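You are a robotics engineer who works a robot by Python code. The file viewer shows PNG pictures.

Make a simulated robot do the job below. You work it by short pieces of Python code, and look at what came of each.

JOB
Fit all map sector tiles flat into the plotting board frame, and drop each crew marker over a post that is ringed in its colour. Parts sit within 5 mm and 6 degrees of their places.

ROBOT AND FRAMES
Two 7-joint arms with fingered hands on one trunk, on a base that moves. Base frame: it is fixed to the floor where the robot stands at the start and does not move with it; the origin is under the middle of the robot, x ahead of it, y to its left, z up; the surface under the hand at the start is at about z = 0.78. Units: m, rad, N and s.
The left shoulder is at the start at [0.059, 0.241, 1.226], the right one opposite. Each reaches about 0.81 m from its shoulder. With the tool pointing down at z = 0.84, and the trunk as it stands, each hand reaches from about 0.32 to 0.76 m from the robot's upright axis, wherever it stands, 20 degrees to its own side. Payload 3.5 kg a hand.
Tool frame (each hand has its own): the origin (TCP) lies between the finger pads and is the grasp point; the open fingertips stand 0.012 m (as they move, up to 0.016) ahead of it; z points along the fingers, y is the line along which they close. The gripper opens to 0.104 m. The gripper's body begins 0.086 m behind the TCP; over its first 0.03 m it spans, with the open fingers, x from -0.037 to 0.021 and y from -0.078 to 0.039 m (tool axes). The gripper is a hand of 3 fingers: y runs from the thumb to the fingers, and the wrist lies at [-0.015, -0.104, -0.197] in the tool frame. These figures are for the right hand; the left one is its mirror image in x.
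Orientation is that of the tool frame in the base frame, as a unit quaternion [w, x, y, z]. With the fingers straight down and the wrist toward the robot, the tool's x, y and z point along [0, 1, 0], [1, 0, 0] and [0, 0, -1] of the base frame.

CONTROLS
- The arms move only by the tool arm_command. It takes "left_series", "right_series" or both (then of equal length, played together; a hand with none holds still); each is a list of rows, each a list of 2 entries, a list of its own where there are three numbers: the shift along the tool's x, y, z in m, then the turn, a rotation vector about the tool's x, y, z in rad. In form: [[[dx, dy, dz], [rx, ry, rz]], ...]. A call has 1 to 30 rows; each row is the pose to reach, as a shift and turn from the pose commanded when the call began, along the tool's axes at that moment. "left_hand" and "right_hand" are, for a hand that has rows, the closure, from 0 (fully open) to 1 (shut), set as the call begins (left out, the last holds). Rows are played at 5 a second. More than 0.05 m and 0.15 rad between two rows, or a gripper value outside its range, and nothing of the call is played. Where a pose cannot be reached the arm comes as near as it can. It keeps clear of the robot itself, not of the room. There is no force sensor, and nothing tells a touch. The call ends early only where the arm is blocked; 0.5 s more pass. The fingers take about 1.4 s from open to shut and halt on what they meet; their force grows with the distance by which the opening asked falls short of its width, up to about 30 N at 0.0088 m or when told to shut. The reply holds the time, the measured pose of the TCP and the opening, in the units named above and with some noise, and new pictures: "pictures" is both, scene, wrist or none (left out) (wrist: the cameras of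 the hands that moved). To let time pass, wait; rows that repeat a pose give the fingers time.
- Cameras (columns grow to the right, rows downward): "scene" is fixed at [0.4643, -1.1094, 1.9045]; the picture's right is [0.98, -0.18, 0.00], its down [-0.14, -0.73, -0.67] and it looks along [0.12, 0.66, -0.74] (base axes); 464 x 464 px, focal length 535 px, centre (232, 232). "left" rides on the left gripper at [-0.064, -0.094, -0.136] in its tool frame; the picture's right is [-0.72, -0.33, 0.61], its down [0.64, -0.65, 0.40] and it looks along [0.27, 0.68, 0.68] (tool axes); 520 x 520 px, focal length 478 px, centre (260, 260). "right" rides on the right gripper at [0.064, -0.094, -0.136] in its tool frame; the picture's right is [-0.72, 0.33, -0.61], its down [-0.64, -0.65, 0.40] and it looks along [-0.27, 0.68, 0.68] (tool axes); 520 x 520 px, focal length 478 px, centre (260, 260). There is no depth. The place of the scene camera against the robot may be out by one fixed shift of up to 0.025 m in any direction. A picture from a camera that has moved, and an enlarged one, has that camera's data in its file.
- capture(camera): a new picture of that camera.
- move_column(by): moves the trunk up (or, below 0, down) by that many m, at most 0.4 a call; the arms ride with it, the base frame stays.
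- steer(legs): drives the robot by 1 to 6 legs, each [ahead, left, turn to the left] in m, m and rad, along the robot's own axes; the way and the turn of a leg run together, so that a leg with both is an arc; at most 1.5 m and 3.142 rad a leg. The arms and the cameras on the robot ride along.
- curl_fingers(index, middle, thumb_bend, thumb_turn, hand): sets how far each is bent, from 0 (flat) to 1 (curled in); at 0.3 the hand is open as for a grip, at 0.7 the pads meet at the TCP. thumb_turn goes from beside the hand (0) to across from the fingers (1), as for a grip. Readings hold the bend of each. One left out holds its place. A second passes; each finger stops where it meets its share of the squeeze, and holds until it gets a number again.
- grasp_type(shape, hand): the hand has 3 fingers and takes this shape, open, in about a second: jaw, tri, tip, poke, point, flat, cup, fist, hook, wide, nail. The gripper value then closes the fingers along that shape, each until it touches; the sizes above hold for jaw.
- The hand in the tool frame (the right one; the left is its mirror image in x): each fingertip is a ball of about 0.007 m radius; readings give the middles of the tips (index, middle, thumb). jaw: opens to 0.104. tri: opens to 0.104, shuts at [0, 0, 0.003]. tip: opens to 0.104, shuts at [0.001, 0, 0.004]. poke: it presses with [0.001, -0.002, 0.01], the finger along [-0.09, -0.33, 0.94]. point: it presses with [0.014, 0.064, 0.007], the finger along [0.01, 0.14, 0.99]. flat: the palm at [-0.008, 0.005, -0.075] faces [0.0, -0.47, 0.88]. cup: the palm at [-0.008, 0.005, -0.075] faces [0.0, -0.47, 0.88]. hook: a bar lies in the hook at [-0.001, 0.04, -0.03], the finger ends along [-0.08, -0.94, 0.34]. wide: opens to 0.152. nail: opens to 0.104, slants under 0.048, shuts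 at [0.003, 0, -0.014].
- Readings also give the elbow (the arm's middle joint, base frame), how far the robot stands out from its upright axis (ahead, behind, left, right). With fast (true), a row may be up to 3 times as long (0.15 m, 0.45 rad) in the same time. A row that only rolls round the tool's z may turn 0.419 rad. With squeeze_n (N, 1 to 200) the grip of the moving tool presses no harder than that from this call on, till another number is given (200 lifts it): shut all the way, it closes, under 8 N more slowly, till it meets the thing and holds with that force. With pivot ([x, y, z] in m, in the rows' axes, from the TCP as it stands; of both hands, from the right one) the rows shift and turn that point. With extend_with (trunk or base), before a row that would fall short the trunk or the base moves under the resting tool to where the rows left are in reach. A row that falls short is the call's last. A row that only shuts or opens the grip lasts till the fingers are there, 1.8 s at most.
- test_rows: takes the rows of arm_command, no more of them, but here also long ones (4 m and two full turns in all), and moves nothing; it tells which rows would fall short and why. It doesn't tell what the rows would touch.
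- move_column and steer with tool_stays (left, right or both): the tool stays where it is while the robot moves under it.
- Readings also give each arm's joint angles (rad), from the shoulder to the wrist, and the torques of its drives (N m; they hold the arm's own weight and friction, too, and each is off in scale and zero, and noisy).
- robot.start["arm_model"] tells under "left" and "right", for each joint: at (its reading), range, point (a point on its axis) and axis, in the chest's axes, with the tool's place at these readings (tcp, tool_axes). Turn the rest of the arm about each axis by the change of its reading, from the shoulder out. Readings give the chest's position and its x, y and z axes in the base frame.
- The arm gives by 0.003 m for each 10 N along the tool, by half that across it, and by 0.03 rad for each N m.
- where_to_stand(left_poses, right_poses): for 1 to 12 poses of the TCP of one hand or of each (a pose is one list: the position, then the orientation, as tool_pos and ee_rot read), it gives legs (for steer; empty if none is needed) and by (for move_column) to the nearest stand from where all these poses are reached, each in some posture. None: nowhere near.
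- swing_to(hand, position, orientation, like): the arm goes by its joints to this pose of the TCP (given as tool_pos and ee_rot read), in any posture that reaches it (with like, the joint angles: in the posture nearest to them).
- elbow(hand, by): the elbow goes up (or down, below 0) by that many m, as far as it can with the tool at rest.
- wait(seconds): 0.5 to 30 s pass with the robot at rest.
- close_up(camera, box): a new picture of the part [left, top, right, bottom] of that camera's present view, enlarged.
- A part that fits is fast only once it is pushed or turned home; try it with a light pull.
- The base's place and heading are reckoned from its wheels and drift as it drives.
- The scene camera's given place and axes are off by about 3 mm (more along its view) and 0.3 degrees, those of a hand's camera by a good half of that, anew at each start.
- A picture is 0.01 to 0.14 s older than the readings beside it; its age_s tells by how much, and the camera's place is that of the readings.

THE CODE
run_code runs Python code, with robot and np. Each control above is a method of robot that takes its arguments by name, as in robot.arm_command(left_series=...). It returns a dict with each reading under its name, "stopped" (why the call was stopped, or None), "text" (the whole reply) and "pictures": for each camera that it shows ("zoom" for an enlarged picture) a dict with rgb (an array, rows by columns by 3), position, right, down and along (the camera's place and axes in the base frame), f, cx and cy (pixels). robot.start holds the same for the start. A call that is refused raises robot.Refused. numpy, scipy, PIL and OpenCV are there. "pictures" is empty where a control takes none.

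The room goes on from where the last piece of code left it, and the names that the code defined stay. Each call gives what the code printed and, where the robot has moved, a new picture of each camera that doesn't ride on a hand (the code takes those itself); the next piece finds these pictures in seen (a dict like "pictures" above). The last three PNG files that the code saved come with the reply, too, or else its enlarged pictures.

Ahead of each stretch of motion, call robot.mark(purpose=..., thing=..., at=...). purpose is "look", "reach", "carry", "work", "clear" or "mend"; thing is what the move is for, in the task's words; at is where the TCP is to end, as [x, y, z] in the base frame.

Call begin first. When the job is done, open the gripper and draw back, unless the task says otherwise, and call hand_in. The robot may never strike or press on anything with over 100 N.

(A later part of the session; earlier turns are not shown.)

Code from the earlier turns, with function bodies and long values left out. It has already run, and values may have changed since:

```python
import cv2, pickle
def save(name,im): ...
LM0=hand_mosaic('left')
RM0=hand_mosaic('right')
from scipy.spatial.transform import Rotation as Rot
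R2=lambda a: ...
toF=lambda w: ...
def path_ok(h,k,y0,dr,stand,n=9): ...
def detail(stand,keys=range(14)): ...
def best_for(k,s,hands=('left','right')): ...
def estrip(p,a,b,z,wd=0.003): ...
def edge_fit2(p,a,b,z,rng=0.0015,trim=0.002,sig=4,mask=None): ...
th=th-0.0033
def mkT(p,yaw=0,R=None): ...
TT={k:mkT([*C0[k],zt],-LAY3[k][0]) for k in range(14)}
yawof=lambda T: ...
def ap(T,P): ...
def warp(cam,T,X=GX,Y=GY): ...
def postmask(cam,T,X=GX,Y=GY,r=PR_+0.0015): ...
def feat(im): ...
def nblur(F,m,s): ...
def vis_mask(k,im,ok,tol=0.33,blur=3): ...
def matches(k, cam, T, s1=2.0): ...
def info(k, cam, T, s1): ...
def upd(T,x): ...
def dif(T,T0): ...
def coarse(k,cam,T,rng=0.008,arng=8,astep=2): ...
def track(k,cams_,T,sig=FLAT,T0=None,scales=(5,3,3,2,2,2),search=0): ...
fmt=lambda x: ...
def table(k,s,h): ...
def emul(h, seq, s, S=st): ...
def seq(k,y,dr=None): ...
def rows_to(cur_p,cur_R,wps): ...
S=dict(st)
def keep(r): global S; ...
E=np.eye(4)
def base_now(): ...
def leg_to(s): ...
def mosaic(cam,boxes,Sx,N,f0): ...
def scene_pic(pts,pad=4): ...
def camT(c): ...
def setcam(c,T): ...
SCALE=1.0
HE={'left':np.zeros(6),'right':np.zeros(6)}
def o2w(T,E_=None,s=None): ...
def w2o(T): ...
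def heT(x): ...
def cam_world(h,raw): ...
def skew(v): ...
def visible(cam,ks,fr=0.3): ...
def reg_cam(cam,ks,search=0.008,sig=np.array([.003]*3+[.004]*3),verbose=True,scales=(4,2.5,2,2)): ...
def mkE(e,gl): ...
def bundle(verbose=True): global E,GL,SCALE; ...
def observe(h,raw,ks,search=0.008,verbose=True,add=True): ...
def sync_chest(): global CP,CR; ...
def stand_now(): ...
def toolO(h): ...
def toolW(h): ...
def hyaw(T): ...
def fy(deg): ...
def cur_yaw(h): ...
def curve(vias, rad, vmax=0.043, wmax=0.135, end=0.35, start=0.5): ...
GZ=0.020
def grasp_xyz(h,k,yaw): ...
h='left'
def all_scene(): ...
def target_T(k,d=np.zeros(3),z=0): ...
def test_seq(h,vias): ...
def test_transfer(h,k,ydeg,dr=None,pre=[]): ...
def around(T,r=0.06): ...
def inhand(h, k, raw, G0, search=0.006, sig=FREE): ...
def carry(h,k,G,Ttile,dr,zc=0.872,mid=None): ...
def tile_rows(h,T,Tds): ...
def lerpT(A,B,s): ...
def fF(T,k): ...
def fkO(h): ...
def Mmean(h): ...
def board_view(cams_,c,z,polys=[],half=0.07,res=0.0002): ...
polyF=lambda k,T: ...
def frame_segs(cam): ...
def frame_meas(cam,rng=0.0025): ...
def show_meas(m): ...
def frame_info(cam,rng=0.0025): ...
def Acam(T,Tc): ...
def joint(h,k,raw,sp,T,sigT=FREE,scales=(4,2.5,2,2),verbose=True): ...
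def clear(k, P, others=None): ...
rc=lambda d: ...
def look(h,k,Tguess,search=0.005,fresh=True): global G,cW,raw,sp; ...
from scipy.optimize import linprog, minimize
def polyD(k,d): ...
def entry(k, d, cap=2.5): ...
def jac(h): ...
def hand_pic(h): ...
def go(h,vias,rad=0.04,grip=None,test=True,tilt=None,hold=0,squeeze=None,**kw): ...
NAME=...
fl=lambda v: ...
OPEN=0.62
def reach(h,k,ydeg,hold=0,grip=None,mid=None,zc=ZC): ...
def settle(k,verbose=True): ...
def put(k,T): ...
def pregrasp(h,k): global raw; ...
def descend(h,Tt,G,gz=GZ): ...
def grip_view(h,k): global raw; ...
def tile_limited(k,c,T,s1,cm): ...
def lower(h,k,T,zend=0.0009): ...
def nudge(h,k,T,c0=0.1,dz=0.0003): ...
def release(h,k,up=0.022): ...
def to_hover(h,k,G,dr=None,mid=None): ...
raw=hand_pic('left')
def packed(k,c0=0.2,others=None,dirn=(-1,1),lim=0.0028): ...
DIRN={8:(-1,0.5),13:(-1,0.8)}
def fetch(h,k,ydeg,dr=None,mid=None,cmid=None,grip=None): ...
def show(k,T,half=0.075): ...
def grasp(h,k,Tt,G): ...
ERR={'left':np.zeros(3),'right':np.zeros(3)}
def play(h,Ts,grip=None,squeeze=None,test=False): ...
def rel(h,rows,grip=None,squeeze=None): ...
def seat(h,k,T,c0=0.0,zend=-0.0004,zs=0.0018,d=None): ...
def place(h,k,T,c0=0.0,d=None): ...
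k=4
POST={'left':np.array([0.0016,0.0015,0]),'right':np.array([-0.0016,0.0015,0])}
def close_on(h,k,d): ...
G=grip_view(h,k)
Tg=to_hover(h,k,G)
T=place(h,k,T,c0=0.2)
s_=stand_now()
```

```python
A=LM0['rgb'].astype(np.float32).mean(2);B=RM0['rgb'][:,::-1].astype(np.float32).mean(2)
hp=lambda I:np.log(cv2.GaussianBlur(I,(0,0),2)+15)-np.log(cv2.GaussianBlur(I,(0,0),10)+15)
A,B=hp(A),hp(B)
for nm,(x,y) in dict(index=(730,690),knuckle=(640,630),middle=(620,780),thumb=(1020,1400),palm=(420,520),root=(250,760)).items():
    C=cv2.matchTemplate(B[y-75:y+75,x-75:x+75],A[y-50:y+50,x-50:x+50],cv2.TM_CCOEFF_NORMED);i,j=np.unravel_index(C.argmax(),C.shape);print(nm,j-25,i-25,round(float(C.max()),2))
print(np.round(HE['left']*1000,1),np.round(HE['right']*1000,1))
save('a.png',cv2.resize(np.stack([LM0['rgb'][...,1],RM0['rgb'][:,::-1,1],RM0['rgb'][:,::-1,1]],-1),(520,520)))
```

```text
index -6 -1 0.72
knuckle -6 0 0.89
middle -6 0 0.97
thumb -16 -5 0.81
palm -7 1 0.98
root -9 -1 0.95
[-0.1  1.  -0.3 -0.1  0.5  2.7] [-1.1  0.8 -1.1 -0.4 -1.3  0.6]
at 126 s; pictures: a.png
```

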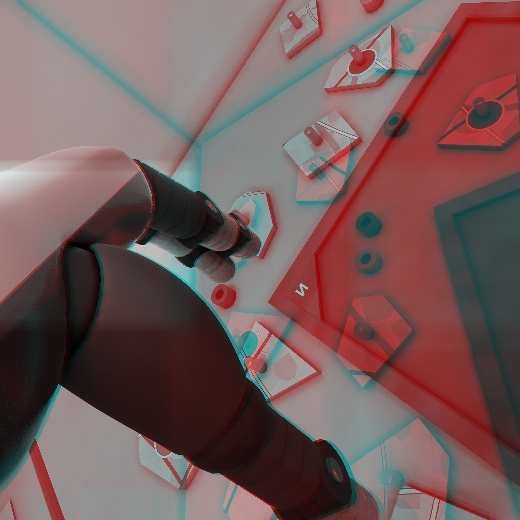

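```python
h='right';k=12;save('a.png',raw['native'])
T=fetch(h,k,10,grip=OPEN);show(k,T)
```

```text
t 127.6 rows 5 err [-0.99 -0.29 -0.02 -0.03  0.01  0.  ] gap 0.0386 q [0.267, 0.881, -0.412, 2.295, 0.567, -1.283, 0.538] elbow [ 0.728 -0.224  0.979]
placed 4 [-1.68  2.25 -0.   -0.   -0.    0.05] shift [-0.  0. -0.] [(0.98, 0.79)] clear {9: -0.12, 1: 0.22, 7: -0.43}
placed 7 [-2.08  0.33  0.   -0.    0.   -0.14] shift [ 0.  0. -0.] [(0.99, 0.82)] clear {1: 0.18, 5: 0.67, 4: -0.43}
loose 12 shift [-0.   -0.03  0.01] [(0.99, 0.8)]
 cam [-0.65 -0.09 -0.51  0.08  0.06 -0.04]
 post in tool [-1.1  1.9 50.1]
t 128.7 asked [ -0.25   0.22 -30.16   0.     0.     0.  ] moved [ -0.63  -0.79 -29.71  -0.07  -0.03  -0.02] gap 0.0375 
reading vs camera [ 3.34 -0.92 -0.54  0.17  0.07  0.04]
 in hand [-1.6  1.9 21.8] tilt [ 0.1 -0.1] [(0.97, 0.45)] tips [[5.5, 27.5, 4.2], [-11.0, 27.2, 4.8], [0.8, -28.0, 3.3]] [0.55, 0.55, 0.55, 1.0]
t 130.6 asked [0. 0. 0. 0. 0. 0.] moved [-1.29  0.24  0.17 -0.05 -0.04  0.01] gap 0.0037 
reading vs camera [ 3.32 -0.98 -0.52  0.19  0.04  0.04]
 in hand [-3.1 -0.  20.4] tilt [0.25 1.44] [(0.97, 0.51)] tips [[6.7, 6.4, 4.4], [-11.0, 7.7, 3.5], [-0.1, -10.0, 1.7]] [0.7, 0.69, 0.68, 1.0]
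pack [-0.4  2.5  0. ] entry [0.9 0.6 0. ] 1.43
t 134.1 rows 15 err [-0.51  3.67 -0.94 -0.04 -0.11 -0.05] gap 0.004 q [1.059, -0.098, -1.391, 1.539, 1.051, -1.124, -0.26] elbow [ 0.466 -0.007  0.999]
 cam [-0.18  1.1   0.79 -0.06  0.06  0.01] {0: (0.99, 0.44), 9: (0.98, 0.26), 2: (0.83, 0.37), 1: (0.97, 0.21), 4: (0.94, 0.32), 'held': (0.93, 0.51), 'scene': (0.96, 0.55)} {0: 0.07, 8: 0.02, 5: 0.03} sd [0.06 0.16 0.18 0.18 0.16 0.1 ]
 in hand [-2.8 -0.3 20.5] tips [[5.6, 5.7], [-11.0, 7.7], [-0.1, -10.0]] 
 tile [-3.12 -1.43 14.67 -1.16 -2.15  0.5 ] clear {'w0': -0.85, 9: 2.16, 2: -2.86, 4: 4.92}
at 134 s; pictures: scene, a.png
```

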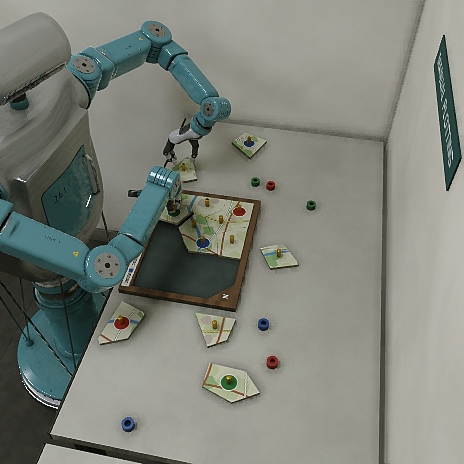

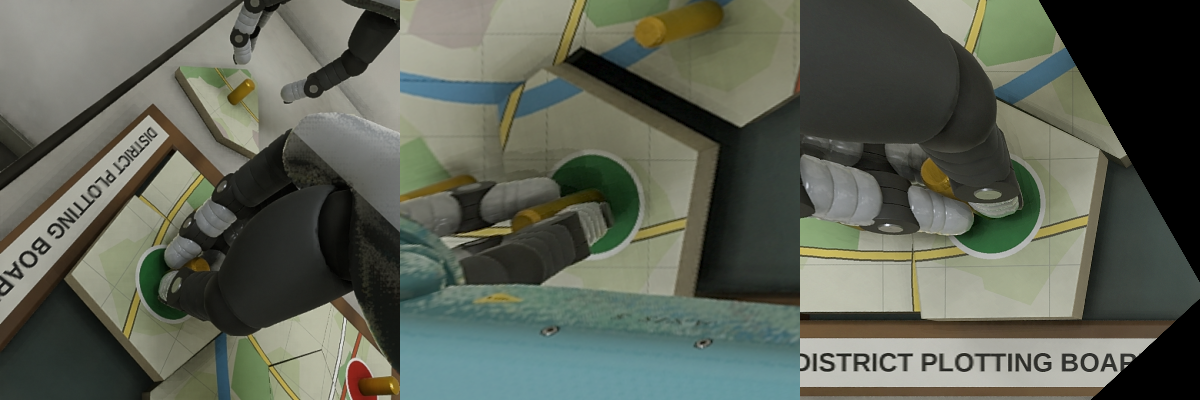

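```python
BON={'w0':0.7,'w1':0.7,'w3':0.7,'w4':0.7}
def entry(k,d,cap=2.5):
    keys=list(clear(k,polyD(k,d)))
    cons=lambda x:np.array([clear(k,polyD(k,np.r_[x[:2]/1000,d[2]])).get(j,12)+BON.get(j,0) for j in keys])-x[2]
    r=minimize(lambda x:-x[2]+0.012*((x[:2]-d[:2]*1000)**2).sum(),np.r_[d[:2]*1000,0],constraints={'type':'ineq','fun':cons},bounds=[(-9,9)]*2+[(-5,cap)],method='SLSQP',options={'eps':1e-3})
    return np.r_[r.x[:2]/1000,d[2]],r.x[2]
def align(h,k,T,z=0.0118):
    e,cl=entry(k,packed(k,0.35));print('entry',np.round(e*1000,1),round(cl,2));Td=target_T(k,e,z);Ta=target_T(k,e,(z+dif(T,target_T(k))[2])/2)
    rel(h,tile_rows(h,T,[lerpT(T,Ta,0.8),Td]));return look(h,k,Td)
def lower(h,k,T,zend=0.002):
    d=packed(k,0.35);e,cl=entry(k,d);print('entry',np.round(e*1000,1),round(cl,2))
    z0=dif(T,target_T(k))[2];Td=target_T(k,e,max(z0-0.002,min(z0-0.0005,0.012)));Te=target_T(k,e,zend)
    rel(h,tile_rows(h,T,[Td,lerpT(Td,Te,0.25),lerpT(Td,Te,0.7),Te]));return Te
save('a.png',raw['native'])
T=align(h,k,T);T=place(h,k,T,c0=0.3)
```

```text
entry [1.2 0.2 0. ] 1.69
t 134.9 asked [-1.13 -2.59 -3.61  1.56 -1.88 -0.5 ] moved [-3.05 -3.08 -4.68  1.47 -2.09 -0.46] gap 0.004 
 cam [ 0.21  0.29  1.11  0.03  0.32 -0.11] {0: (0.99, 0.48), 9: (0.98, 0.23), 2: (0.91, 0.36), 1: (0.98, 0.25), 4: (0.94, 0.27), 'held': (0.92, 0.47), 'scene': (0.96, 0.56)} {0: 0.05, 8: 0.0, 5: 0.02} sd [0.07 0.16 0.18 0.19 0.17 0.12]
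 in hand [-3.2 -0.4 20.3] tips [[6.4, 5.4], [-10.6, 7.0], [0.6, -10.2]] 
 tile [ 0.3  -1.31 10.72  1.43  0.21 -1.88] clear {'w0': -1.49, 9: 4.0, 2: -0.55, 4: 2.15}
entry [1.2 0.2 0. ] 1.69
t 136.2 asked [ 1.52 -1.63 -8.65  0.34  1.4   1.88] moved [ 0.49 -2.99 -5.52  0.38  1.54  2.08] gap 0.0041 
 cam [-0.3   0.84  0.99 -0.05  0.11 -0.07] {0: (0.99, 0.41), 9: (0.98, 0.27), 2: (0.93, 0.35), 1: (0.97, 0.23), 4: (0.94, 0.24), 'held': (0.95, 0.44), 'scene': (0.96, 0.51)} {0: 0.11, 8: 0.02, 5: 0.0} sd [0.07 0.17 0.19 0.18 0.18 0.11]
 in hand [-4.6 -1.3 19.3] tips [[6.4, 5.4], [-12.4, 7.3], [0.6, -10.2]] 
 tile [ 3.06  1.65  5.81  6.18 -3.1  -1.68] clear {'w0': 1.73, 9: 3.4, 2: 2.81, 4: -1.34}
NOT IN
at 136 s; pictures: scene, a.png
```

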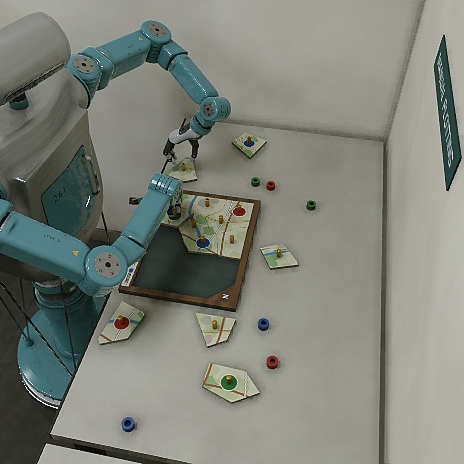

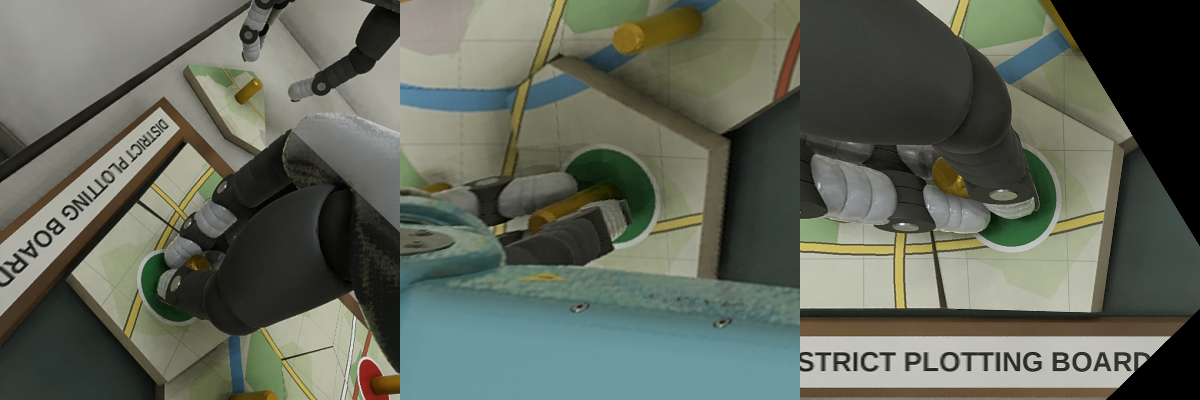

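```python
robot.mark(purpose='mend',thing=NAME[k],at=fl(target_T(k)[:3,3]+[0,0,GZ]))
dw=R2(th)@np.array([-0.003,-0.0012])
rel(h,[np.r_[dw*0.7,0.0003,0,0,0],np.r_[dw,0,0,0,0]])
T=look(h,k,upd(T,np.r_[dw,0,0,0,0]));show(k,T)
```

```text
t 136.7 asked [0.01 3.23 0.   0.   0.   0.  ] moved [ 1.12  2.39  1.52 -0.13  0.04 -0.2 ] gap 0.0041 
 cam [-1.   -0.23  0.27  0.02  0.    0.07] {0: (0.98, 0.41), 9: (0.98, 0.28), 2: (0.93, 0.35), 1: (0.98, 0.22), 4: (0.94, 0.24), 'held': (0.95, 0.44), 'scene': (0.96, 0.51)} {0: 0.1, 8: 0.01, 5: 0.01} sd [0.07 0.17 0.19 0.18 0.18 0.11]
 in hand [-4.6 -1.6 19. ] tips [[6.4, 5.4], [-10.7, 7.2], [0.6, -10.2]] 
 tile [ 2.11  1.46  5.82  6.18 -3.08 -2.23] clear {'w0': 1.26, 9: 2.92, 2: 1.48, 4: -1.12}
at 137 s; pictures: scene, a.png
```

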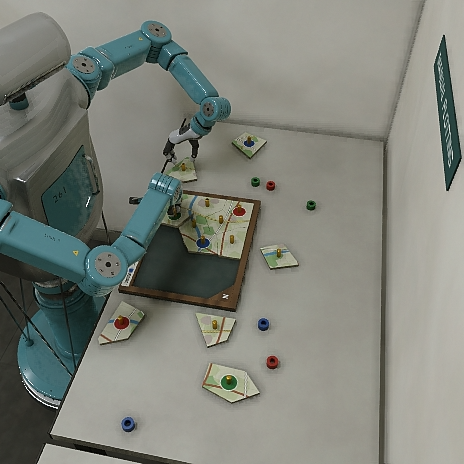

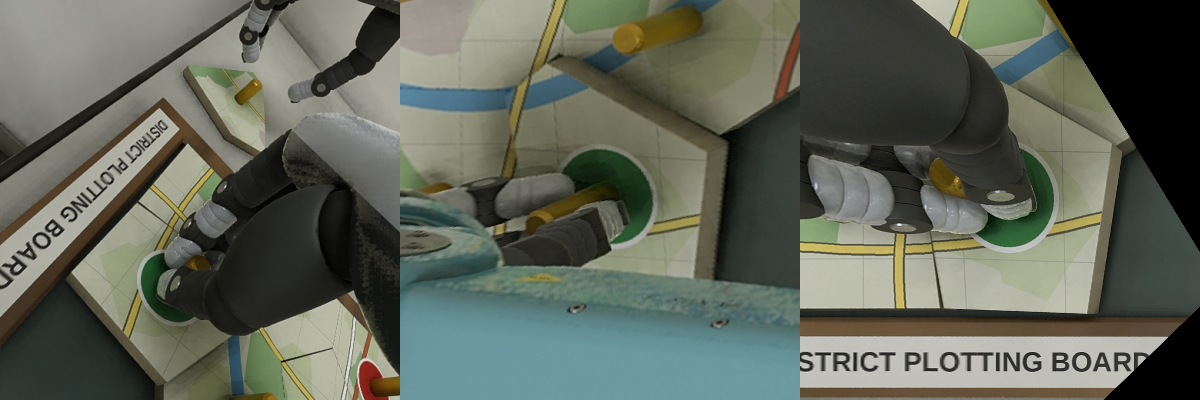

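```python
rel(h,[[0,0,0.0025,0,0,0],[0,0,0.004,0,0,np.radians(1.2)]])
T=look(h,k,upd(T,np.r_[0,0,0.002,0,0,0]));show(k,T)
```

```text
t 137.6 asked [0.  0.  4.  0.  0.  1.2] moved [-1.64  1.01  3.46 -0.06 -0.01  0.98] gap 0.004 
 cam [ 0.15  0.54  0.41 -0.    0.03  0.  ] {0: (0.99, 0.41), 2: (0.94, 0.34), 1: (0.98, 0.19), 4: (0.94, 0.29), 'held': (0.95, 0.47), 'scene': (0.96, 0.51)} {0: 0.06, 8: -0.01, 5: 0.05} sd [0.07 0.18 0.2  0.18 0.18 0.11]
 in hand [-3.8 -1.5 19.9] tips [[6.4, 5.4], [-11.0, 6.6], [0.6, -10.2]] 
 tile [ 0.79  0.11  8.31  2.07 -2.81 -1.67] clear {'w0': 0.03, 9: 3.18, 2: 0.28, 4: 0.82}
at 138 s; pictures: scene, a.png
```

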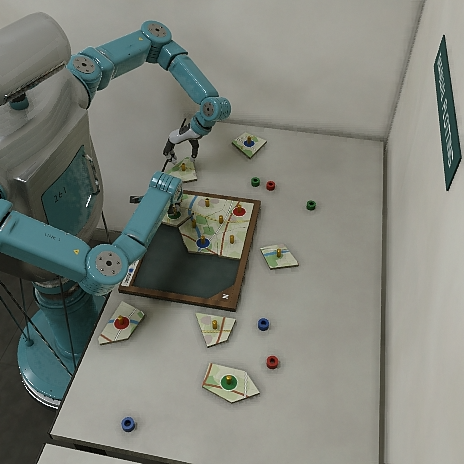

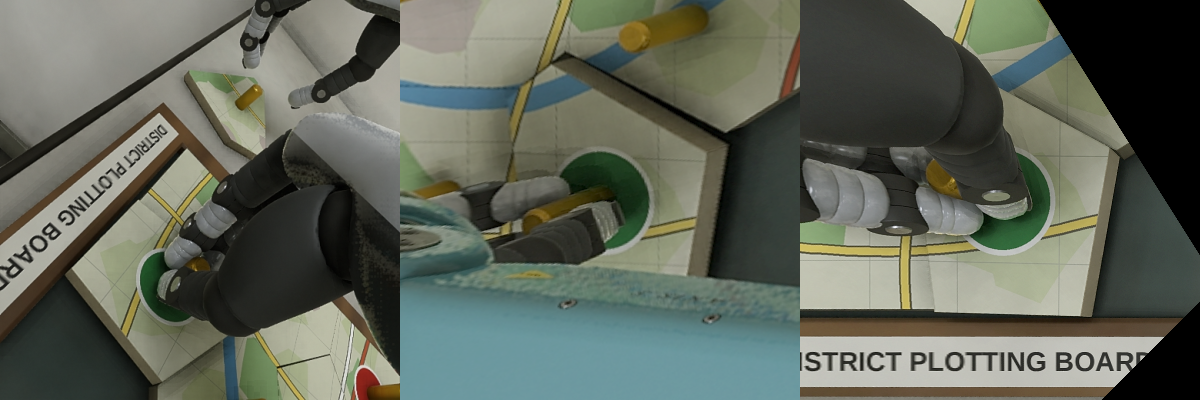

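```python
robot.mark(purpose='carry',thing=NAME[k],at=fl(target_T(k)[:3,3]+[0,0,GZ]))
e=np.array([-0.0003,0.0,0]);Ta=target_T(k,e,0.0065);Te=target_T(k,e,0.001)
rel(h,tile_rows(h,T,[lerpT(T,Ta,0.6),Ta,lerpT(Ta,Te,0.6),Te]));T=look(h,k,Te);show(k,T)
```

```text
t 138.7 asked [ 0.57 -0.18 -7.21  3.38  0.87  1.67] moved [-0.51  1.   -7.14  3.33  0.77  1.71] gap 0.0041 
reading vs camera [ 2.81 -1.57 -0.83 -0.11 -0.15  0.06]
 cam [-0.17  0.16  1.1  -0.07  0.05  0.05] {0: (0.98, 0.35), 9: (0.98, 0.36), 2: (0.96, 0.3), 1: (0.98, 0.15), 4: (0.9, 0.3), 'held': (0.96, 0.48), 'scene': (0.97, 0.46)} {8: -0.0, 5: -0.03} sd [0.07 0.2  0.21 0.18 0.18 0.11]
 in hand [-4.  -1.5 19.9] tips [[6.4, 5.4], [-11.0, 6.6], [0.6, -10.2]] 
 tile [-0.42  0.03  0.83  0.53 -0.43  0.24] clear {'w0': 0.74, 9: 2.68, 2: 0.15, 4: 2.53}
at 139 s; pictures: scene, a.png
```

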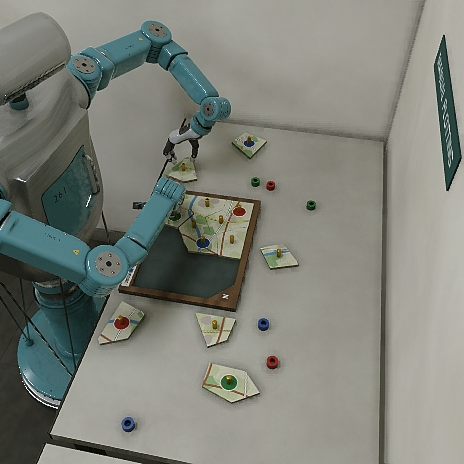

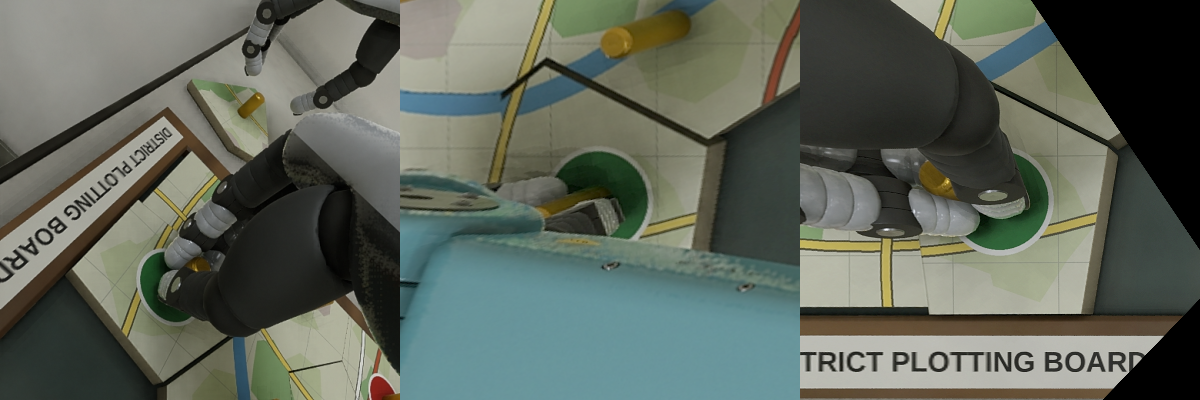

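```python
save('a.png',raw['native'])
def release(h,k,up=0.022,dz=0):
    p=toolW(h)[:3,3];robot.mark(purpose='clear',thing=NAME[k],at=fl(p+[0,0,up]))
    rel(h,[[0,0,z,0,0,0] for z in (0.0004+dz,0.0012+dz,up*0.4,up)],grip=OPEN)
put(12,T);release(h,12,dz=-0.0012);k=10;T=fetch(h,k,10);show(k,T)
```

```text
t 140.9 asked [ 0.  0. 22.  0.  0.  0.] moved [-0.13 -2.86 23.77 -0.06 -0.16  0.06] gap 0.0399 
time_s: 144.4
left_tool_pos: [0.5735, 0.1961, 0.8367]
left_ee_rot: [-0.003, -0.627, 0.779, 0.003]
left_finger_gap: 0.0385
left_shape: jaw
left_bend: [0.54, 0.54, 0.55, 1.0]
left_fingertips: [[-0.0062, 0.027, 0.0033], [0.01, 0.0272, 0.004], [0.0, -0.0278, 0.0027]]
left_joint angles: [1.241, 1.391, -1.522, 1.93, 1.813, -1.66, -2.347]
left_joint torques: [7.32, 4.33, 7.07, -1.03, 0.3, -0.33, -0.03]
left_elbow: [0.5252, 0.3716, 1.1401]
right_tool_pos: [0.5722, -0.3917, 0.8377]
right_ee_rot: [-0.005, 0.78, 0.626, 0.0]
right_finger_gap: 0.0399
right_shape: jaw
right_bend: [0.55, 0.54, 0.55, 1.0]
right_fingertips: [[0.0066, 0.027, 0.0043], [-0.0107, 0.0275, 0.004], [-0.0001, -0.0281, 0.0028]]
right_joint angles: [1.115, 0.613, -1.232, 1.756, 0.625, -1.169, 0.853]
right_joint torques: [12.16, 0.63, 5.28, 2.3, -0.46, 0.41, 0.06]
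right_elbow: [0.2152, -0.5105, 1.0335]
right joints allow a turn about the tool's z of: [2.443, -2.094]
trunk travel left (down, up): [-0.272, 0.482]
robot x, y, heading: [0.143, -0.0265, -0.497]
stands out: [0.617, 0.24, 0.596, 0.462]
chest position: [0.1918, -0.05, 1.1796]
chest axes: [[0.8693, -0.4709, -0.15], [0.4763, 0.8793, 0.0], [0.1319, -0.0714, 0.9887]]
t 144.4 rows 15 err [ 2.58  5.05 -1.7   0.43  0.36 -0.25] gap 0.0399 q [1.115, 0.613, -1.232, 1.756, 0.625, -1.169, 0.853] elbow [ 0.675 -0.048  1.034]
placed 7 [-2.01  0.4   0.   -0.    0.   -0.13] shift [ 0.03 -0.09  0.01] [(0.99, 0.81)] clear {1: 0.23, 5: 0.63, 4: -0.33}
placed 12 [-0.45 -0.22 -0.   -0.   -0.    0.39] shift [-0.22  0.11  0.15] [(0.99, 0.85)] clear {'w0': 0.42, 9: 2.82, 2: -0.01, 4: 2.69}
loose 10 shift [ 0.01 -0.01 -0.01] [(0.99, 0.82)]
 cam [-0.16 -0.29 -0.25  0.06 -0.01  0.04]
 post in tool [-6.8  0.1 48.9]
t 145.4 asked [ -0.84  -1.03 -30.12   0.     0.     0.  ] moved [ -2.94  -2.16 -30.03  -0.    -0.01   0.09] gap 0.0399 
 in hand [-4.3  3.  19.6] tilt [ 0.26 -0.44] [(0.93, 0.47)] tips [[6.6, 27.0, 4.3], [-10.7, 27.5, 4.0], [-0.1, -28.1, 2.8]] [0.55, 0.54, 0.55, 1.0]
t 147.5 asked [ 0.5  -2.82  0.28  0.    0.    0.  ] moved [-0.62 -4.4  -1.52 -0.01 -0.15 -0.03] gap 0.0049 
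 in hand [ 0.1 -0.3 18. ] tilt [ 0.26 -0.13] [(0.96, 0.52)] tips [[6.3, 9.1, 3.5], [-11.0, 4.1, 3.7], [-0.4, -10.7, 2.0]] [0.69, 0.71, 0.67, 1.0]
pack [-0.7  1.8  0. ] entry [2.4 1.1 0. ] 2.5
t 151.2 rows 16 err [-2.12 -1.25 -1.43 -0.02 -0.11 -0.12] gap 0.0041 q [1.206, 0.175, -1.527, 1.754, 1.274, -1.0, -0.36] elbow [0.55  0.009 1.028]
 cam [ 0.31  1.09  0.09 -0.06  0.06  0.07] {0: (0.95, 0.16), 2: (0.9, 0.31), 1: (0.96, 0.69), 4: (0.85, 0.3), 7: (0.99, 0.27), 12: (0.96, 0.24), 'held': (0.96, 0.46), 'scene': (0.92, 0.46)} {0: 0.03, 8: -0.01, 5: 0.01} sd [0.09 0.18 0.2  0.15 0.22 0.16]
 in hand [-0.3 -0.4 17.8] tips [[5.0, 8.9], [-10.6, 2.4], [0.5, -10.3]] 
 tile [ 2.64  0.79 13.92  1.93 -2.84 -0.87] clear {'w0': 0.54, 4: 4.46, 7: 3.4, 12: 3.22}
at 151 s; pictures: scene, a.png
```

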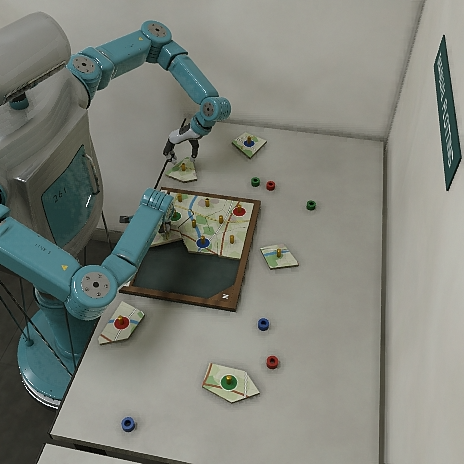

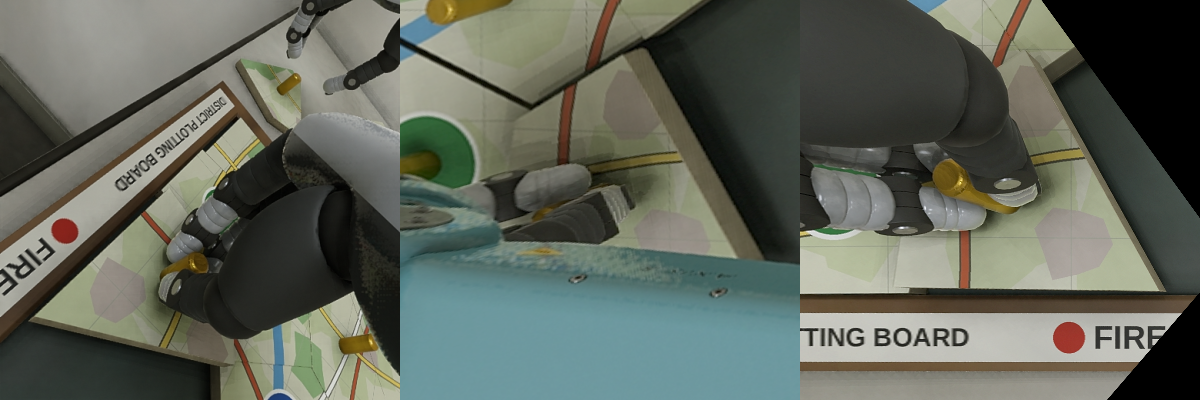

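```python
CMD={};BIAS={'left':np.zeros(3),'right':np.zeros(3)}
for h_ in ('left','right'):
    CMD[h_]=toolO(h_);CMD[h_][:3,3]-=E[:3,:3].T@ERR[h_]
def send(h,rows,grip=None,squeeze=None):
    kw={h+'_series':rows}
    if grip is not None: kw[h+'_hand']=grip
    if squeeze is not None: kw['squeeze_n']=squeeze
    r=keep(robot.arm_command(**kw))
    if r['stopped']:
        CMD[h]=toolO(h);raise Exception(r['text'])
    CMD[h]=CMD[h]@mkT(rows[-1][0],R=Rot.from_rotvec(rows[-1][1]).as_matrix());return r
lag=lambda h:E[:3,:3]@(toolO(h)[:3,3]-CMD[h][:3,3])
def play(h,Ts,grip=None,squeeze=None,test=False):
    To=[w2o(T) for T in Ts];n=len(To);m=int(np.ceil(n/30));chunks=[To[i*n//m:(i+1)*n//m] for i in range(m)]
    CMD[h][:3,:3]=upd(CMD[h],dif(toolO(h),CMD[h])*0.5)[:3,:3]
    mk=lambda L:rows_to(CMD[h][:3,3],CMD[h][:3,:3],[(T[:3,3],T[:3,:3]) for T in L])
    if test:
        idx=np.unique(np.linspace(0,n-1,min(n,30)).round().astype(int))
        t=robot.test_rows(**{h+'_series':mk([To[i] for i in idx])})['text'].split('\n')[0]
        if 'every row' not in t: raise Exception(t)
    for ch in chunks: r=send(h,mk(ch),grip,squeeze);grip=squeeze=None
    e=dif(toolO(h),To[-1])
    if np.linalg.norm(e[:3])>0.008 or np.linalg.norm(e[3:])>0.03: print(r['text']);CMD[h]=toolO(h)
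    print('t %.1f rows %d err'%(S['time_s'],n),fmt(e),'gap',S[h+'_finger_gap'],'q',np.round(S[h+'_joint angles'],2),'elbow',np.round(np.r_[toF(ap(E,np.array(S[h+'_elbow']))),S[h+'_elbow'][2]],3));return r
def rel(h,rows,grip=None,squeeze=None,alpha=0.6):
    R=toolW(h)[:3,:3];T0=toolW(h);l0=lag(h);z=not np.any(np.array(rows));e=np.r_[(0 if z else alpha)*l0,0,0,0]
    r=send(h,[[fl(R.T@(np.array(x,float)+e)[:3]/SCALE),fl(R.T@np.array(x[3:],float))] for x in rows],grip,squeeze)
    f2=lambda v:np.round(np.r_[v[:2]@R2(th),v[2]]*1000,1)
    print('t %.1f want'%S['time_s'],f2(np.array(rows[-1],float)),'got',f2(dif(toolW(h),T0)),'lag',f2(l0),'>',f2(lag(h)),'gap',S[h+'_finger_gap']);return r
def lower(h,k,T,zend=0.002,cap=3.2):
    d=packed(k,0.35);e,cl=entry(k,d,cap);print('entry',np.round(e*1000,1),round(cl,2))
    z0=dif(T,target_T(k))[2];Td=target_T(k,e,max(z0-0.002,min(z0-0.0005,0.012)));Te=target_T(k,e,zend)
    rel(h,tile_rows(h,T,[Td,lerpT(Td,Te,0.2),lerpT(Td,Te,0.65),Te]));return Te
DIRN[10]=(-1,0.1)
T=place(h,k,T,c0=0.1)
```

```text
entry [4.8 1.8 0. ] 3.2
t 152.2 want [  3.1   1.7 -12. ] got [  3.5   1.4 -12.4] lag [ 2.  -1.5 -1.4] > [ 1.2 -0.9 -1. ] gap 0.004
 cam [-0.35 -0.04 -0.32 -0.   -0.07  0.  ] {2: (0.96, 0.3), 1: (0.98, 0.6), 4: (0.77, 0.31), 7: (0.99, 0.33), 12: (0.98, 0.24), 'held': (0.95, 0.48), 'scene': (0.96, 0.36)} {8: -0.01, 5: -0.02} sd [0.09 0.2  0.22 0.16 0.22 0.17]
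 in hand [-0.3 -0.5 17.9] tips [[5.0, 8.9], [-10.6, 2.4], [0.5, -10.3]] 
 tile [ 7.01  1.86  1.23 -1.27 -0.64  0.02] clear {'w0': 2.55, 4: 6.1, 7: 4.33, 12: 7.91}
to [-1.28 -0.48  0.  ]
t 153.0 want [-8.1 -2.7 -1.6] got [-5.6 -2.4 -1.7] lag [ 1.5 -0.7 -1.1] > [ 3.1  0.  -0.5] gap 0.004
reading vs camera [ 2.43  1.42 -1.16 -0.2  -0.1   0.05]
 cam [-0.66  1.07  0.67 -0.04 -0.03  0.01] {2: (0.96, 0.27), 1: (0.96, 0.64), 4: (0.98, 0.37), 7: (0.99, 0.2), 12: (0.93, 0.21), 'held': (0.95, 0.47), 'scene': (0.94, 0.41)} {0: 0.1, 8: -0.01, 5: 0.01} sd [0.09 0.19 0.21 0.16 0.23 0.18]
 in hand [-0.5 -0.7 17.8] tips [[5.0, 8.9], [-10.6, 2.4], [0.5, -10.3]] 
 tile [-0.49 -0.57  0.31  0.4  -0.07  0.12] clear {'w0': 0.04, 4: 4.15, 7: 2.37, 12: 0.97}
at 153 s; pictures: scene, a.png
```

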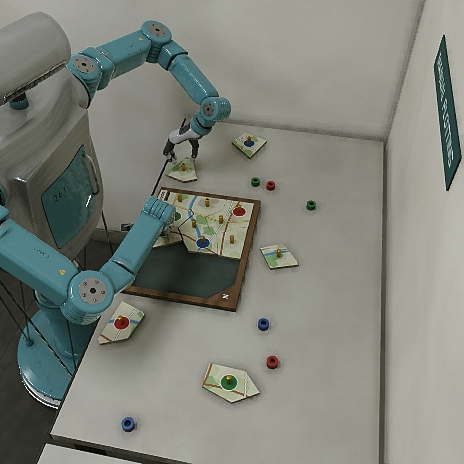

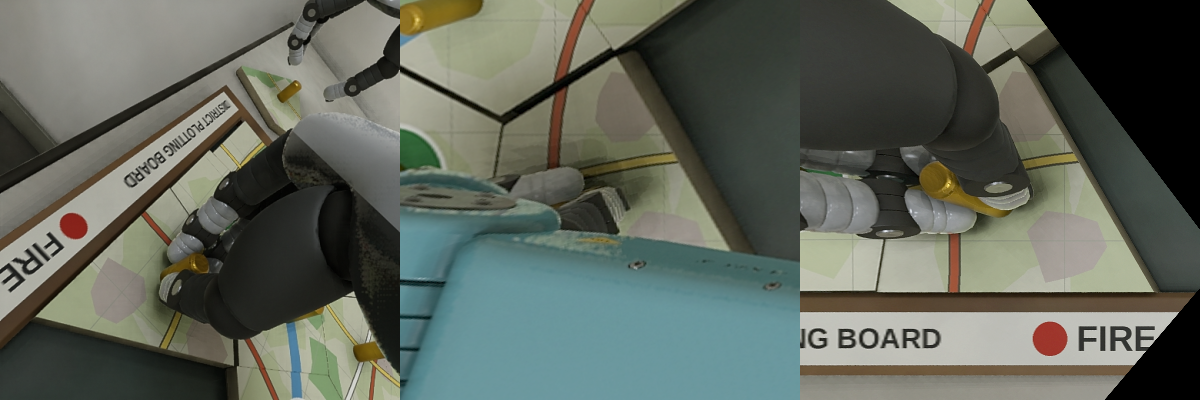

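```python
save('a.png',raw['native'])
put(10,T);release(h,10);k=11;DIRN[11]=(-1,1);T=fetch(h,k,55);show(k,T)
```

```text
t 154.3 want [ 0.  0. 22.] got [-1.6 -2.9 21.2] lag [ 2.3  0.2 -0.7] > [-0.8 -2.7 -1.1] gap 0.0371
t 157.5 rows 14 err [-1.11  2.48 -0.89  0.14  0.05  0.16] gap 0.0386 q [ 1.28  0.61 -1.17  0.9   1.74 -1.06 -1.  ] elbow [ 0.676 -0.026  1.076]
placed 12 [-0.45 -0.22 -0.   -0.   -0.    0.39] shift [ 0.  0. -0.] [(0.99, 0.85)] clear {'w0': 0.42, 9: 2.82, 2: -0.02, 4: 2.69, 10: 0.98}
placed 10 [ 0.38 -0.48 -0.   -0.   -0.    0.  ] shift [-0.25 -0.84 -0.12] [(0.99, 0.85)] clear {'w0': 0.18, 4: 4.57, 7: 2.83, 12: 1.75}
loose 11 shift [-0.  0. -0.] [(0.98, 0.72)]
reading vs camera [ 2.8  -1.73 -1.73  0.1  -0.08 -0.06]
 cam [-0.4  -0.25 -0.07  0.06  0.02 -0.  ]
 post in tool [-3.   0.4 50.2]
t 158.6 want [  1.6   0.5 -30.2] got [  3.7  -1.4 -30.8] lag [-1.8 -0.4 -1.3] > [ 1.3 -2.1 -1.2] gap 0.0386
 in hand [-2.6  3.8 19.4] tilt [0.11 0.03] [(0.98, 0.44)] tips [[5.9, 26.8, 4.3], [-11.5, 27.3, 3.5], [0.0, -27.6, 2.5]] [0.55, 0.55, 0.56, 1.0]
t 161.8 want [-0.8  1.7  0.5] got [1.3 1.  0.6] lag [ 0.4 -1.7 -1.3] > [ 2.2 -1.4 -0.3] gap 0.0027
 in hand [-2.3  1.3 18.9] tilt [0.02 0.4 ] [(0.99, 0.55)] tips [[7.6, 7.1, 4.1], [-12.5, 8.2, 3.8], [1.2, -8.9, 3.3]] [0.7, 0.69, 0.69, 1.0]
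pack [-1.1  0.3  0. ] entry [ 1.  -2.9  0. ] 2.5
t 165.3 rows 15 err [-0.23 -1.17 -0.58 -0.12 -0.04 -0.07] gap 0.0015 q [ 1.2  -0.   -1.44  1.43  0.4  -1.72  1.7 ] elbow [0.498 0.015 1.029]
reading vs camera [ 1.28 -3.22  0.29 -0.08 -0.03  0.16]
 cam [-0.66  0.83 -0.1   0.01 -0.02 -0.06] {5: (0.95, 0.16), 'held': (0.99, 0.54), 'scene': (0.99, 0.48)} {1: -0.15, 6: -0.09, 7: -0.02} sd [0.06 0.09 0.12 0.13 0.12 0.08]
 in hand [-2.1  0.7 19.3] tips [[6.8, 6.5], [-10.4, 8.3], [1.2, -8.9]] 
 tile [ 2.37 -3.68 14.2  -1.85  2.12  1.33] clear {'w1': 9.74, 'w2': 0.82, 'w3': 3.74, 5: 3.46, 7: 8.21}
at 165 s; pictures: scene, a.png
```

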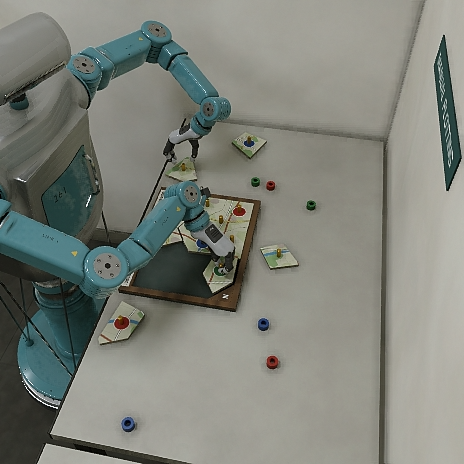

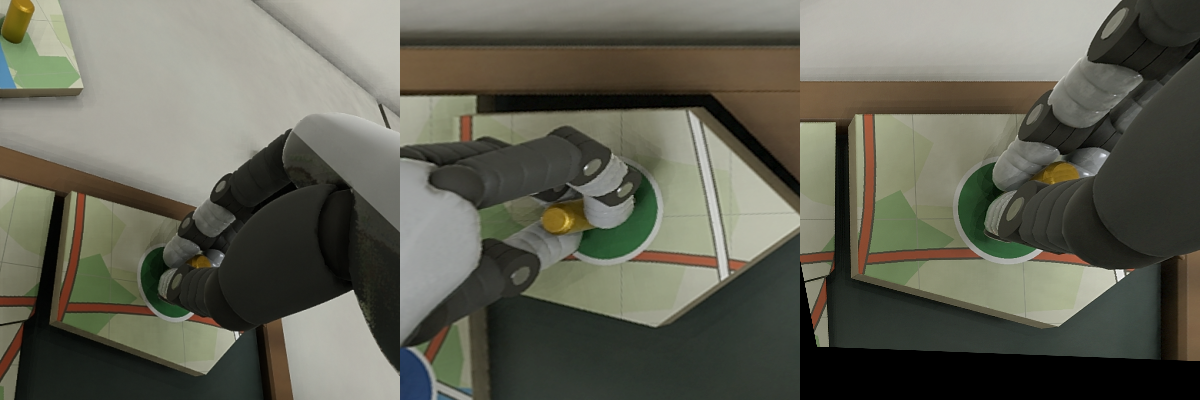

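```python
T=place(h,k,T,c0=-0.1)
```

```text
entry [ 1.7 -4.6  0. ] 3.2
t 166.6 want [ -1.4  -1.5 -12.2] got [ -0.7  -1.7 -12.8] lag [ 2.4  0.6 -0.3] > [ 1.7  0.1 -0.7] gap 0.0015
 cam [-0.33  0.71 -0.43 -0.03 -0.02 -0.03] {5: (0.96, 0.18), 'held': (0.98, 0.54), 'scene': (0.99, 0.5)} {1: -0.14, 6: -0.09, 7: -0.02} sd [0.06 0.08 0.1  0.12 0.12 0.07]
 in hand [-2.1  0.6 19.3] tips [[6.8, 6.5], [-10.4, 8.3], [1.2, -8.9]] 
 tile [ 3.13 -4.19  0.5  -0.07 -0.07  0.11] clear {'w1': 9.06, 'w2': 1.76, 'w3': 4.84, 5: 4.71, 7: 8.44}
to [-1.58  0.79  0.  ]
t 167.4 want [-4.7  5.  -0.9] got [-4.4  4.   0.2] lag [ 2.3  0.3 -1.4] > [ 1.2 -0.9  0.5] gap 0.0016
reading vs camera [ 0.91 -1.31 -3.01  0.02 -0.03 -0.05]
 cam [-0.13 -0.2  -0.06 -0.02 -0.01 -0.04] {5: (0.95, 0.2), 'held': (0.98, 0.54), 'scene': (0.99, 0.5)} {1: -0.11, 6: -0.07, 7: -0.01} sd [0.06 0.08 0.1  0.12 0.12 0.07]
 in hand [-2.1  0.6 19.3] tips [[6.8, 6.5], [-10.4, 8.3], [1.2, -8.9]] 
 tile [-0.09  0.41  0.07  0.02 -0.06  0.22] clear {'w2': 0.69, 'w3': 0.19, 5: 1.48, 7: 5.48}
at 167 s; pictures: scene, a.png
```

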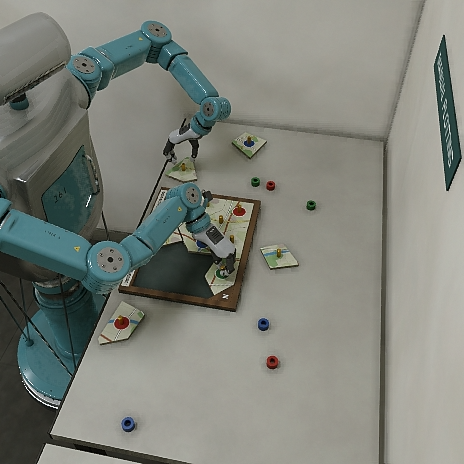

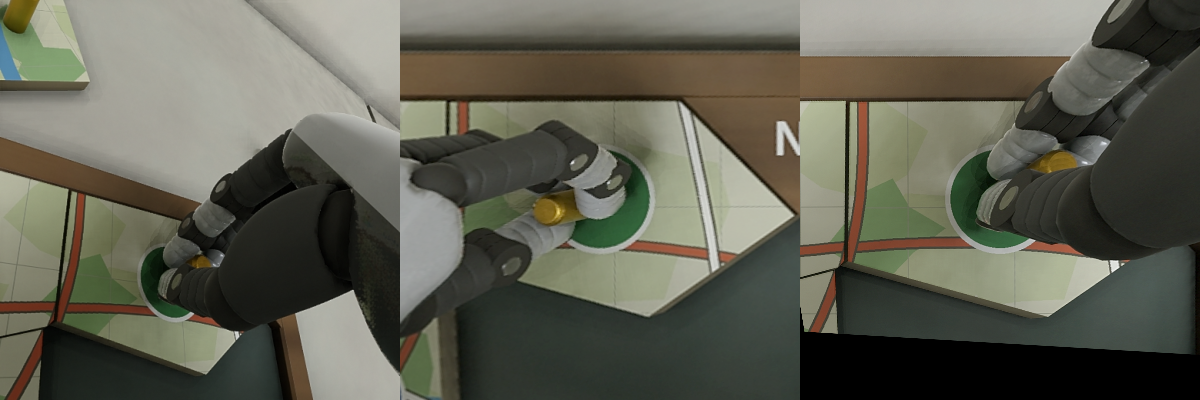

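```python
save('a.png',raw['native'])
put(11,T);print(test_transfer(h,13,62,pre=[[*toolW(h)[:2,3],0.87,cur_yaw(h)]]))
release(h,11);reach(h,13,62)
for j in (10,11,5,7): settle(j)
h='left';k=6;DIRN[6]=(-1,-0.2);print(test_transfer(h,6,-170))
robot.mark(purpose='reach',thing=NAME[k],at=fl(grasp_xyz(h,k,cur_yaw(h))))
old=TT[k].copy();Tt,G=pregrasp(h,k)
assert np.linalg.norm(G[:2,3]-POST[h][:2])<0.007
G=grasp(h,k,Tt,G);Tg=to_hover(h,k,G);T=look(h,k,Tg);show(k,T)
```

```text
every row is in reach
t 168.7 want [ 0.  0. 22.] got [ 1.2 -1.3 22.1] lag [ 1.6 -0.7 -0.5] > [ 1.8 -1.5 -0.1] gap 0.0357
t 172.1 rows 15 err [-1.73 -0.42 -0.88  0.09 -0.05 -0.19] gap 0.0382 q [ 1.46  1.27 -1.89  2.38  1.07 -0.6   0.02] elbow [ 0.792 -0.171  1.134]
placed 10 [ 0.37 -0.49 -0.   -0.   -0.    0.01] shift [0.   0.01 0.01] [(0.99, 0.85)] clear {'w0': 0.18, 4: 4.57, 7: 2.82, 12: 1.74}
placed 11 [ 0.47 -1.39 -0.   -0.   -0.    0.02] shift [-1.88  0.15 -0.21] [(0.99, 0.9)] clear {'w1': 11.72, 'w2': 1.75, 'w3': 2.09, 5: 1.98, 7: 5.89}
placed 5 [-0.58  0.46 -0.    0.   -0.    0.37] shift [-0.    0.    0.01] [(0.98, 0.84)] clear {'w3': -0.06, 0: 0.4, 1: 0.34, 7: 0.63, 11: 1.98}
placed 7 [-2.01  0.4   0.   -0.    0.   -0.13] shift [-0. -0. -0.] [(0.99, 0.81)] clear {1: 0.23, 5: 0.63, 4: -0.33, 10: 2.82, 11: 5.89}
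every row is in reach
loose 6 shift [0.01 0.   0.  ] [(0.98, 0.88)]
 cam [ 0.23 -0.01 -0.27  0.08 -0.01 -0.02]
 post in tool [ 0.2  0.8 49. ]
t 173.1 want [ -1.5   0.2 -29. ] got [ -1.4   1.6 -28.9] lag [ 0.7 -0.5 -1.3] > [ 0.3  1.2 -0.4] gap 0.0385
 in hand [ 1.6  2.7 20.6] tilt [-0.16  0.71] [(0.83, 0.46)] tips [[-6.2, 27.0, 3.3], [10.0, 27.2, 4.0], [0.0, -27.8, 2.7]] [0.54, 0.54, 0.55, 1.0]
t 175.0 want [0. 0. 0.] got [-0.4  0.6  0.2] lag [ 0.6  0.6 -0.5] > [ 0.2  1.2 -0.3] gap 0.0045
 in hand [ 2.7 -1.2 19.6] tilt [-0.13  1.12] [(0.86, 0.47)] tips [[-6.7, 6.0, 2.3], [11.0, 6.2, 3.3], [-0.2, -11.1, 2.9]] [0.7, 0.7, 0.67, 1.0]
pack [-1.7  1.5  0. ] entry [1.4 1.1 0. ] 2.5
t 178.6 rows 16 err [-2.27  0.39  1.02  0.1  -0.12  0.03] gap 0.0037 q [ 1.19  0.76 -1.55  2.22  0.86 -0.91  0.33] elbow [-0.139  0.026  1.053]
reading vs camera [ 0.62 -1.84 -2.64 -0.04 -0.08 -0.09]
 cam [ 1.11 -0.58  0.43 -0.04  0.02  0.09] {10: (0.93, 0.3), 11: (0.99, 0.46), 'held': (0.87, 0.31), 'scene': (0.9, 0.68)} {0: 0.08, 1: -0.17, 5: 0.03, 6: -0.15} sd [0.06 0.11 0.13 0.14 0.14 0.09]
 in hand [ 2.4 -1.9 19.5] tips [[-6.1, 4.6], [11.0, 6.2], [-0.8, -11.1]] 
 tile [ 1.55  0.39 15.36 -1.16  2.35 -2.69] clear {'w0': 0.48, 4: 6.29, 7: 1.89, 10: 0.14}
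at 179 s; pictures: scene, a.png
```

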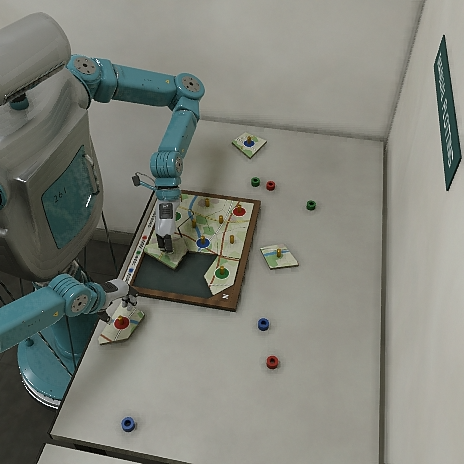

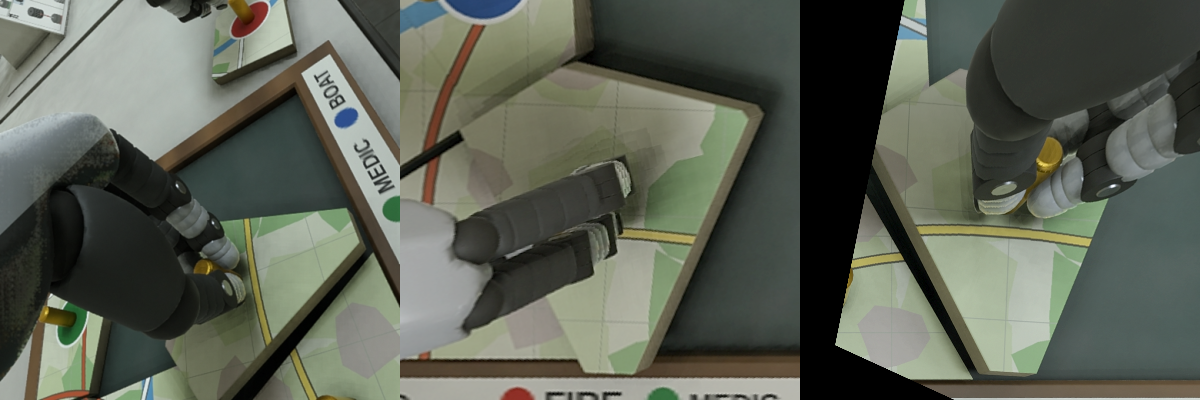

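```python
def release(h,k,up=0.022):
    p=toolW(h)[:3,3];robot.mark(purpose='clear',thing=NAME[k],at=fl(p+[0,0,up]))
    rel(h,[[0,0,z,0,0,0] for z in (0,up*0.4,up)],grip=OPEN,alpha=0)
T=place(h,k,T,d=np.array([-0.0022,0.0,0]))
```

```text
entry [3.6 1.8 0. ] 3.2
t 179.8 want [  1.4   1.1 -13.3] got [  1.5   1.6 -12.3] lag [ 0.8 -1.7 -0.1] > [ 0.3 -0.2  1. ] gap 0.0037
 cam [ 1.11 -0.43 -0.62  0.04 -0.04  0.04] {10: (0.96, 0.3), 11: (0.99, 0.44), 'held': (0.87, 0.31), 'scene': (0.9, 0.67)} {0: 0.07, 1: -0.16, 5: 0.03, 6: -0.14} sd [0.06 0.1  0.12 0.14 0.14 0.09]
 in hand [ 2.5 -2.  19.5] tips [[-6.1, 4.6], [11.0, 6.2], [-0.8, -11.1]] 
 tile [ 4.26  2.49  1.48 -0.06  0.01 -0.3 ] clear {'w0': 3.12, 4: 7.5, 7: 2.92, 10: 5.73}
to [-2.2  0.   0. ]
t 180.9 want [-6.4 -2.5 -1.9] got [-6.7 -1.  -1.6] lag [1.1 0.1 0.7] > [0.2 1.6 0.6] gap 0.0038
 cam [-0.04 -0.49 -0.59 -0.    0.03  0.06] {7: (0.99, 0.24), 10: (0.96, 0.31), 11: (0.98, 0.42), 'held': (0.87, 0.31), 'scene': (0.9, 0.68)} {0: 0.06, 1: -0.18, 6: -0.14} sd [0.06 0.09 0.11 0.14 0.13 0.09]
 in hand [ 2.5 -1.9 19.6] tips [[-6.1, 4.6], [11.0, 6.2], [-0.8, -11.1]] 
 tile [-1.37  0.    0.49  0.3   0.07  0.13] clear {'w0': 0.74, 4: 3.76, 7: 1.79, 10: -0.21}
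at 181 s; pictures: scene, a.png
```

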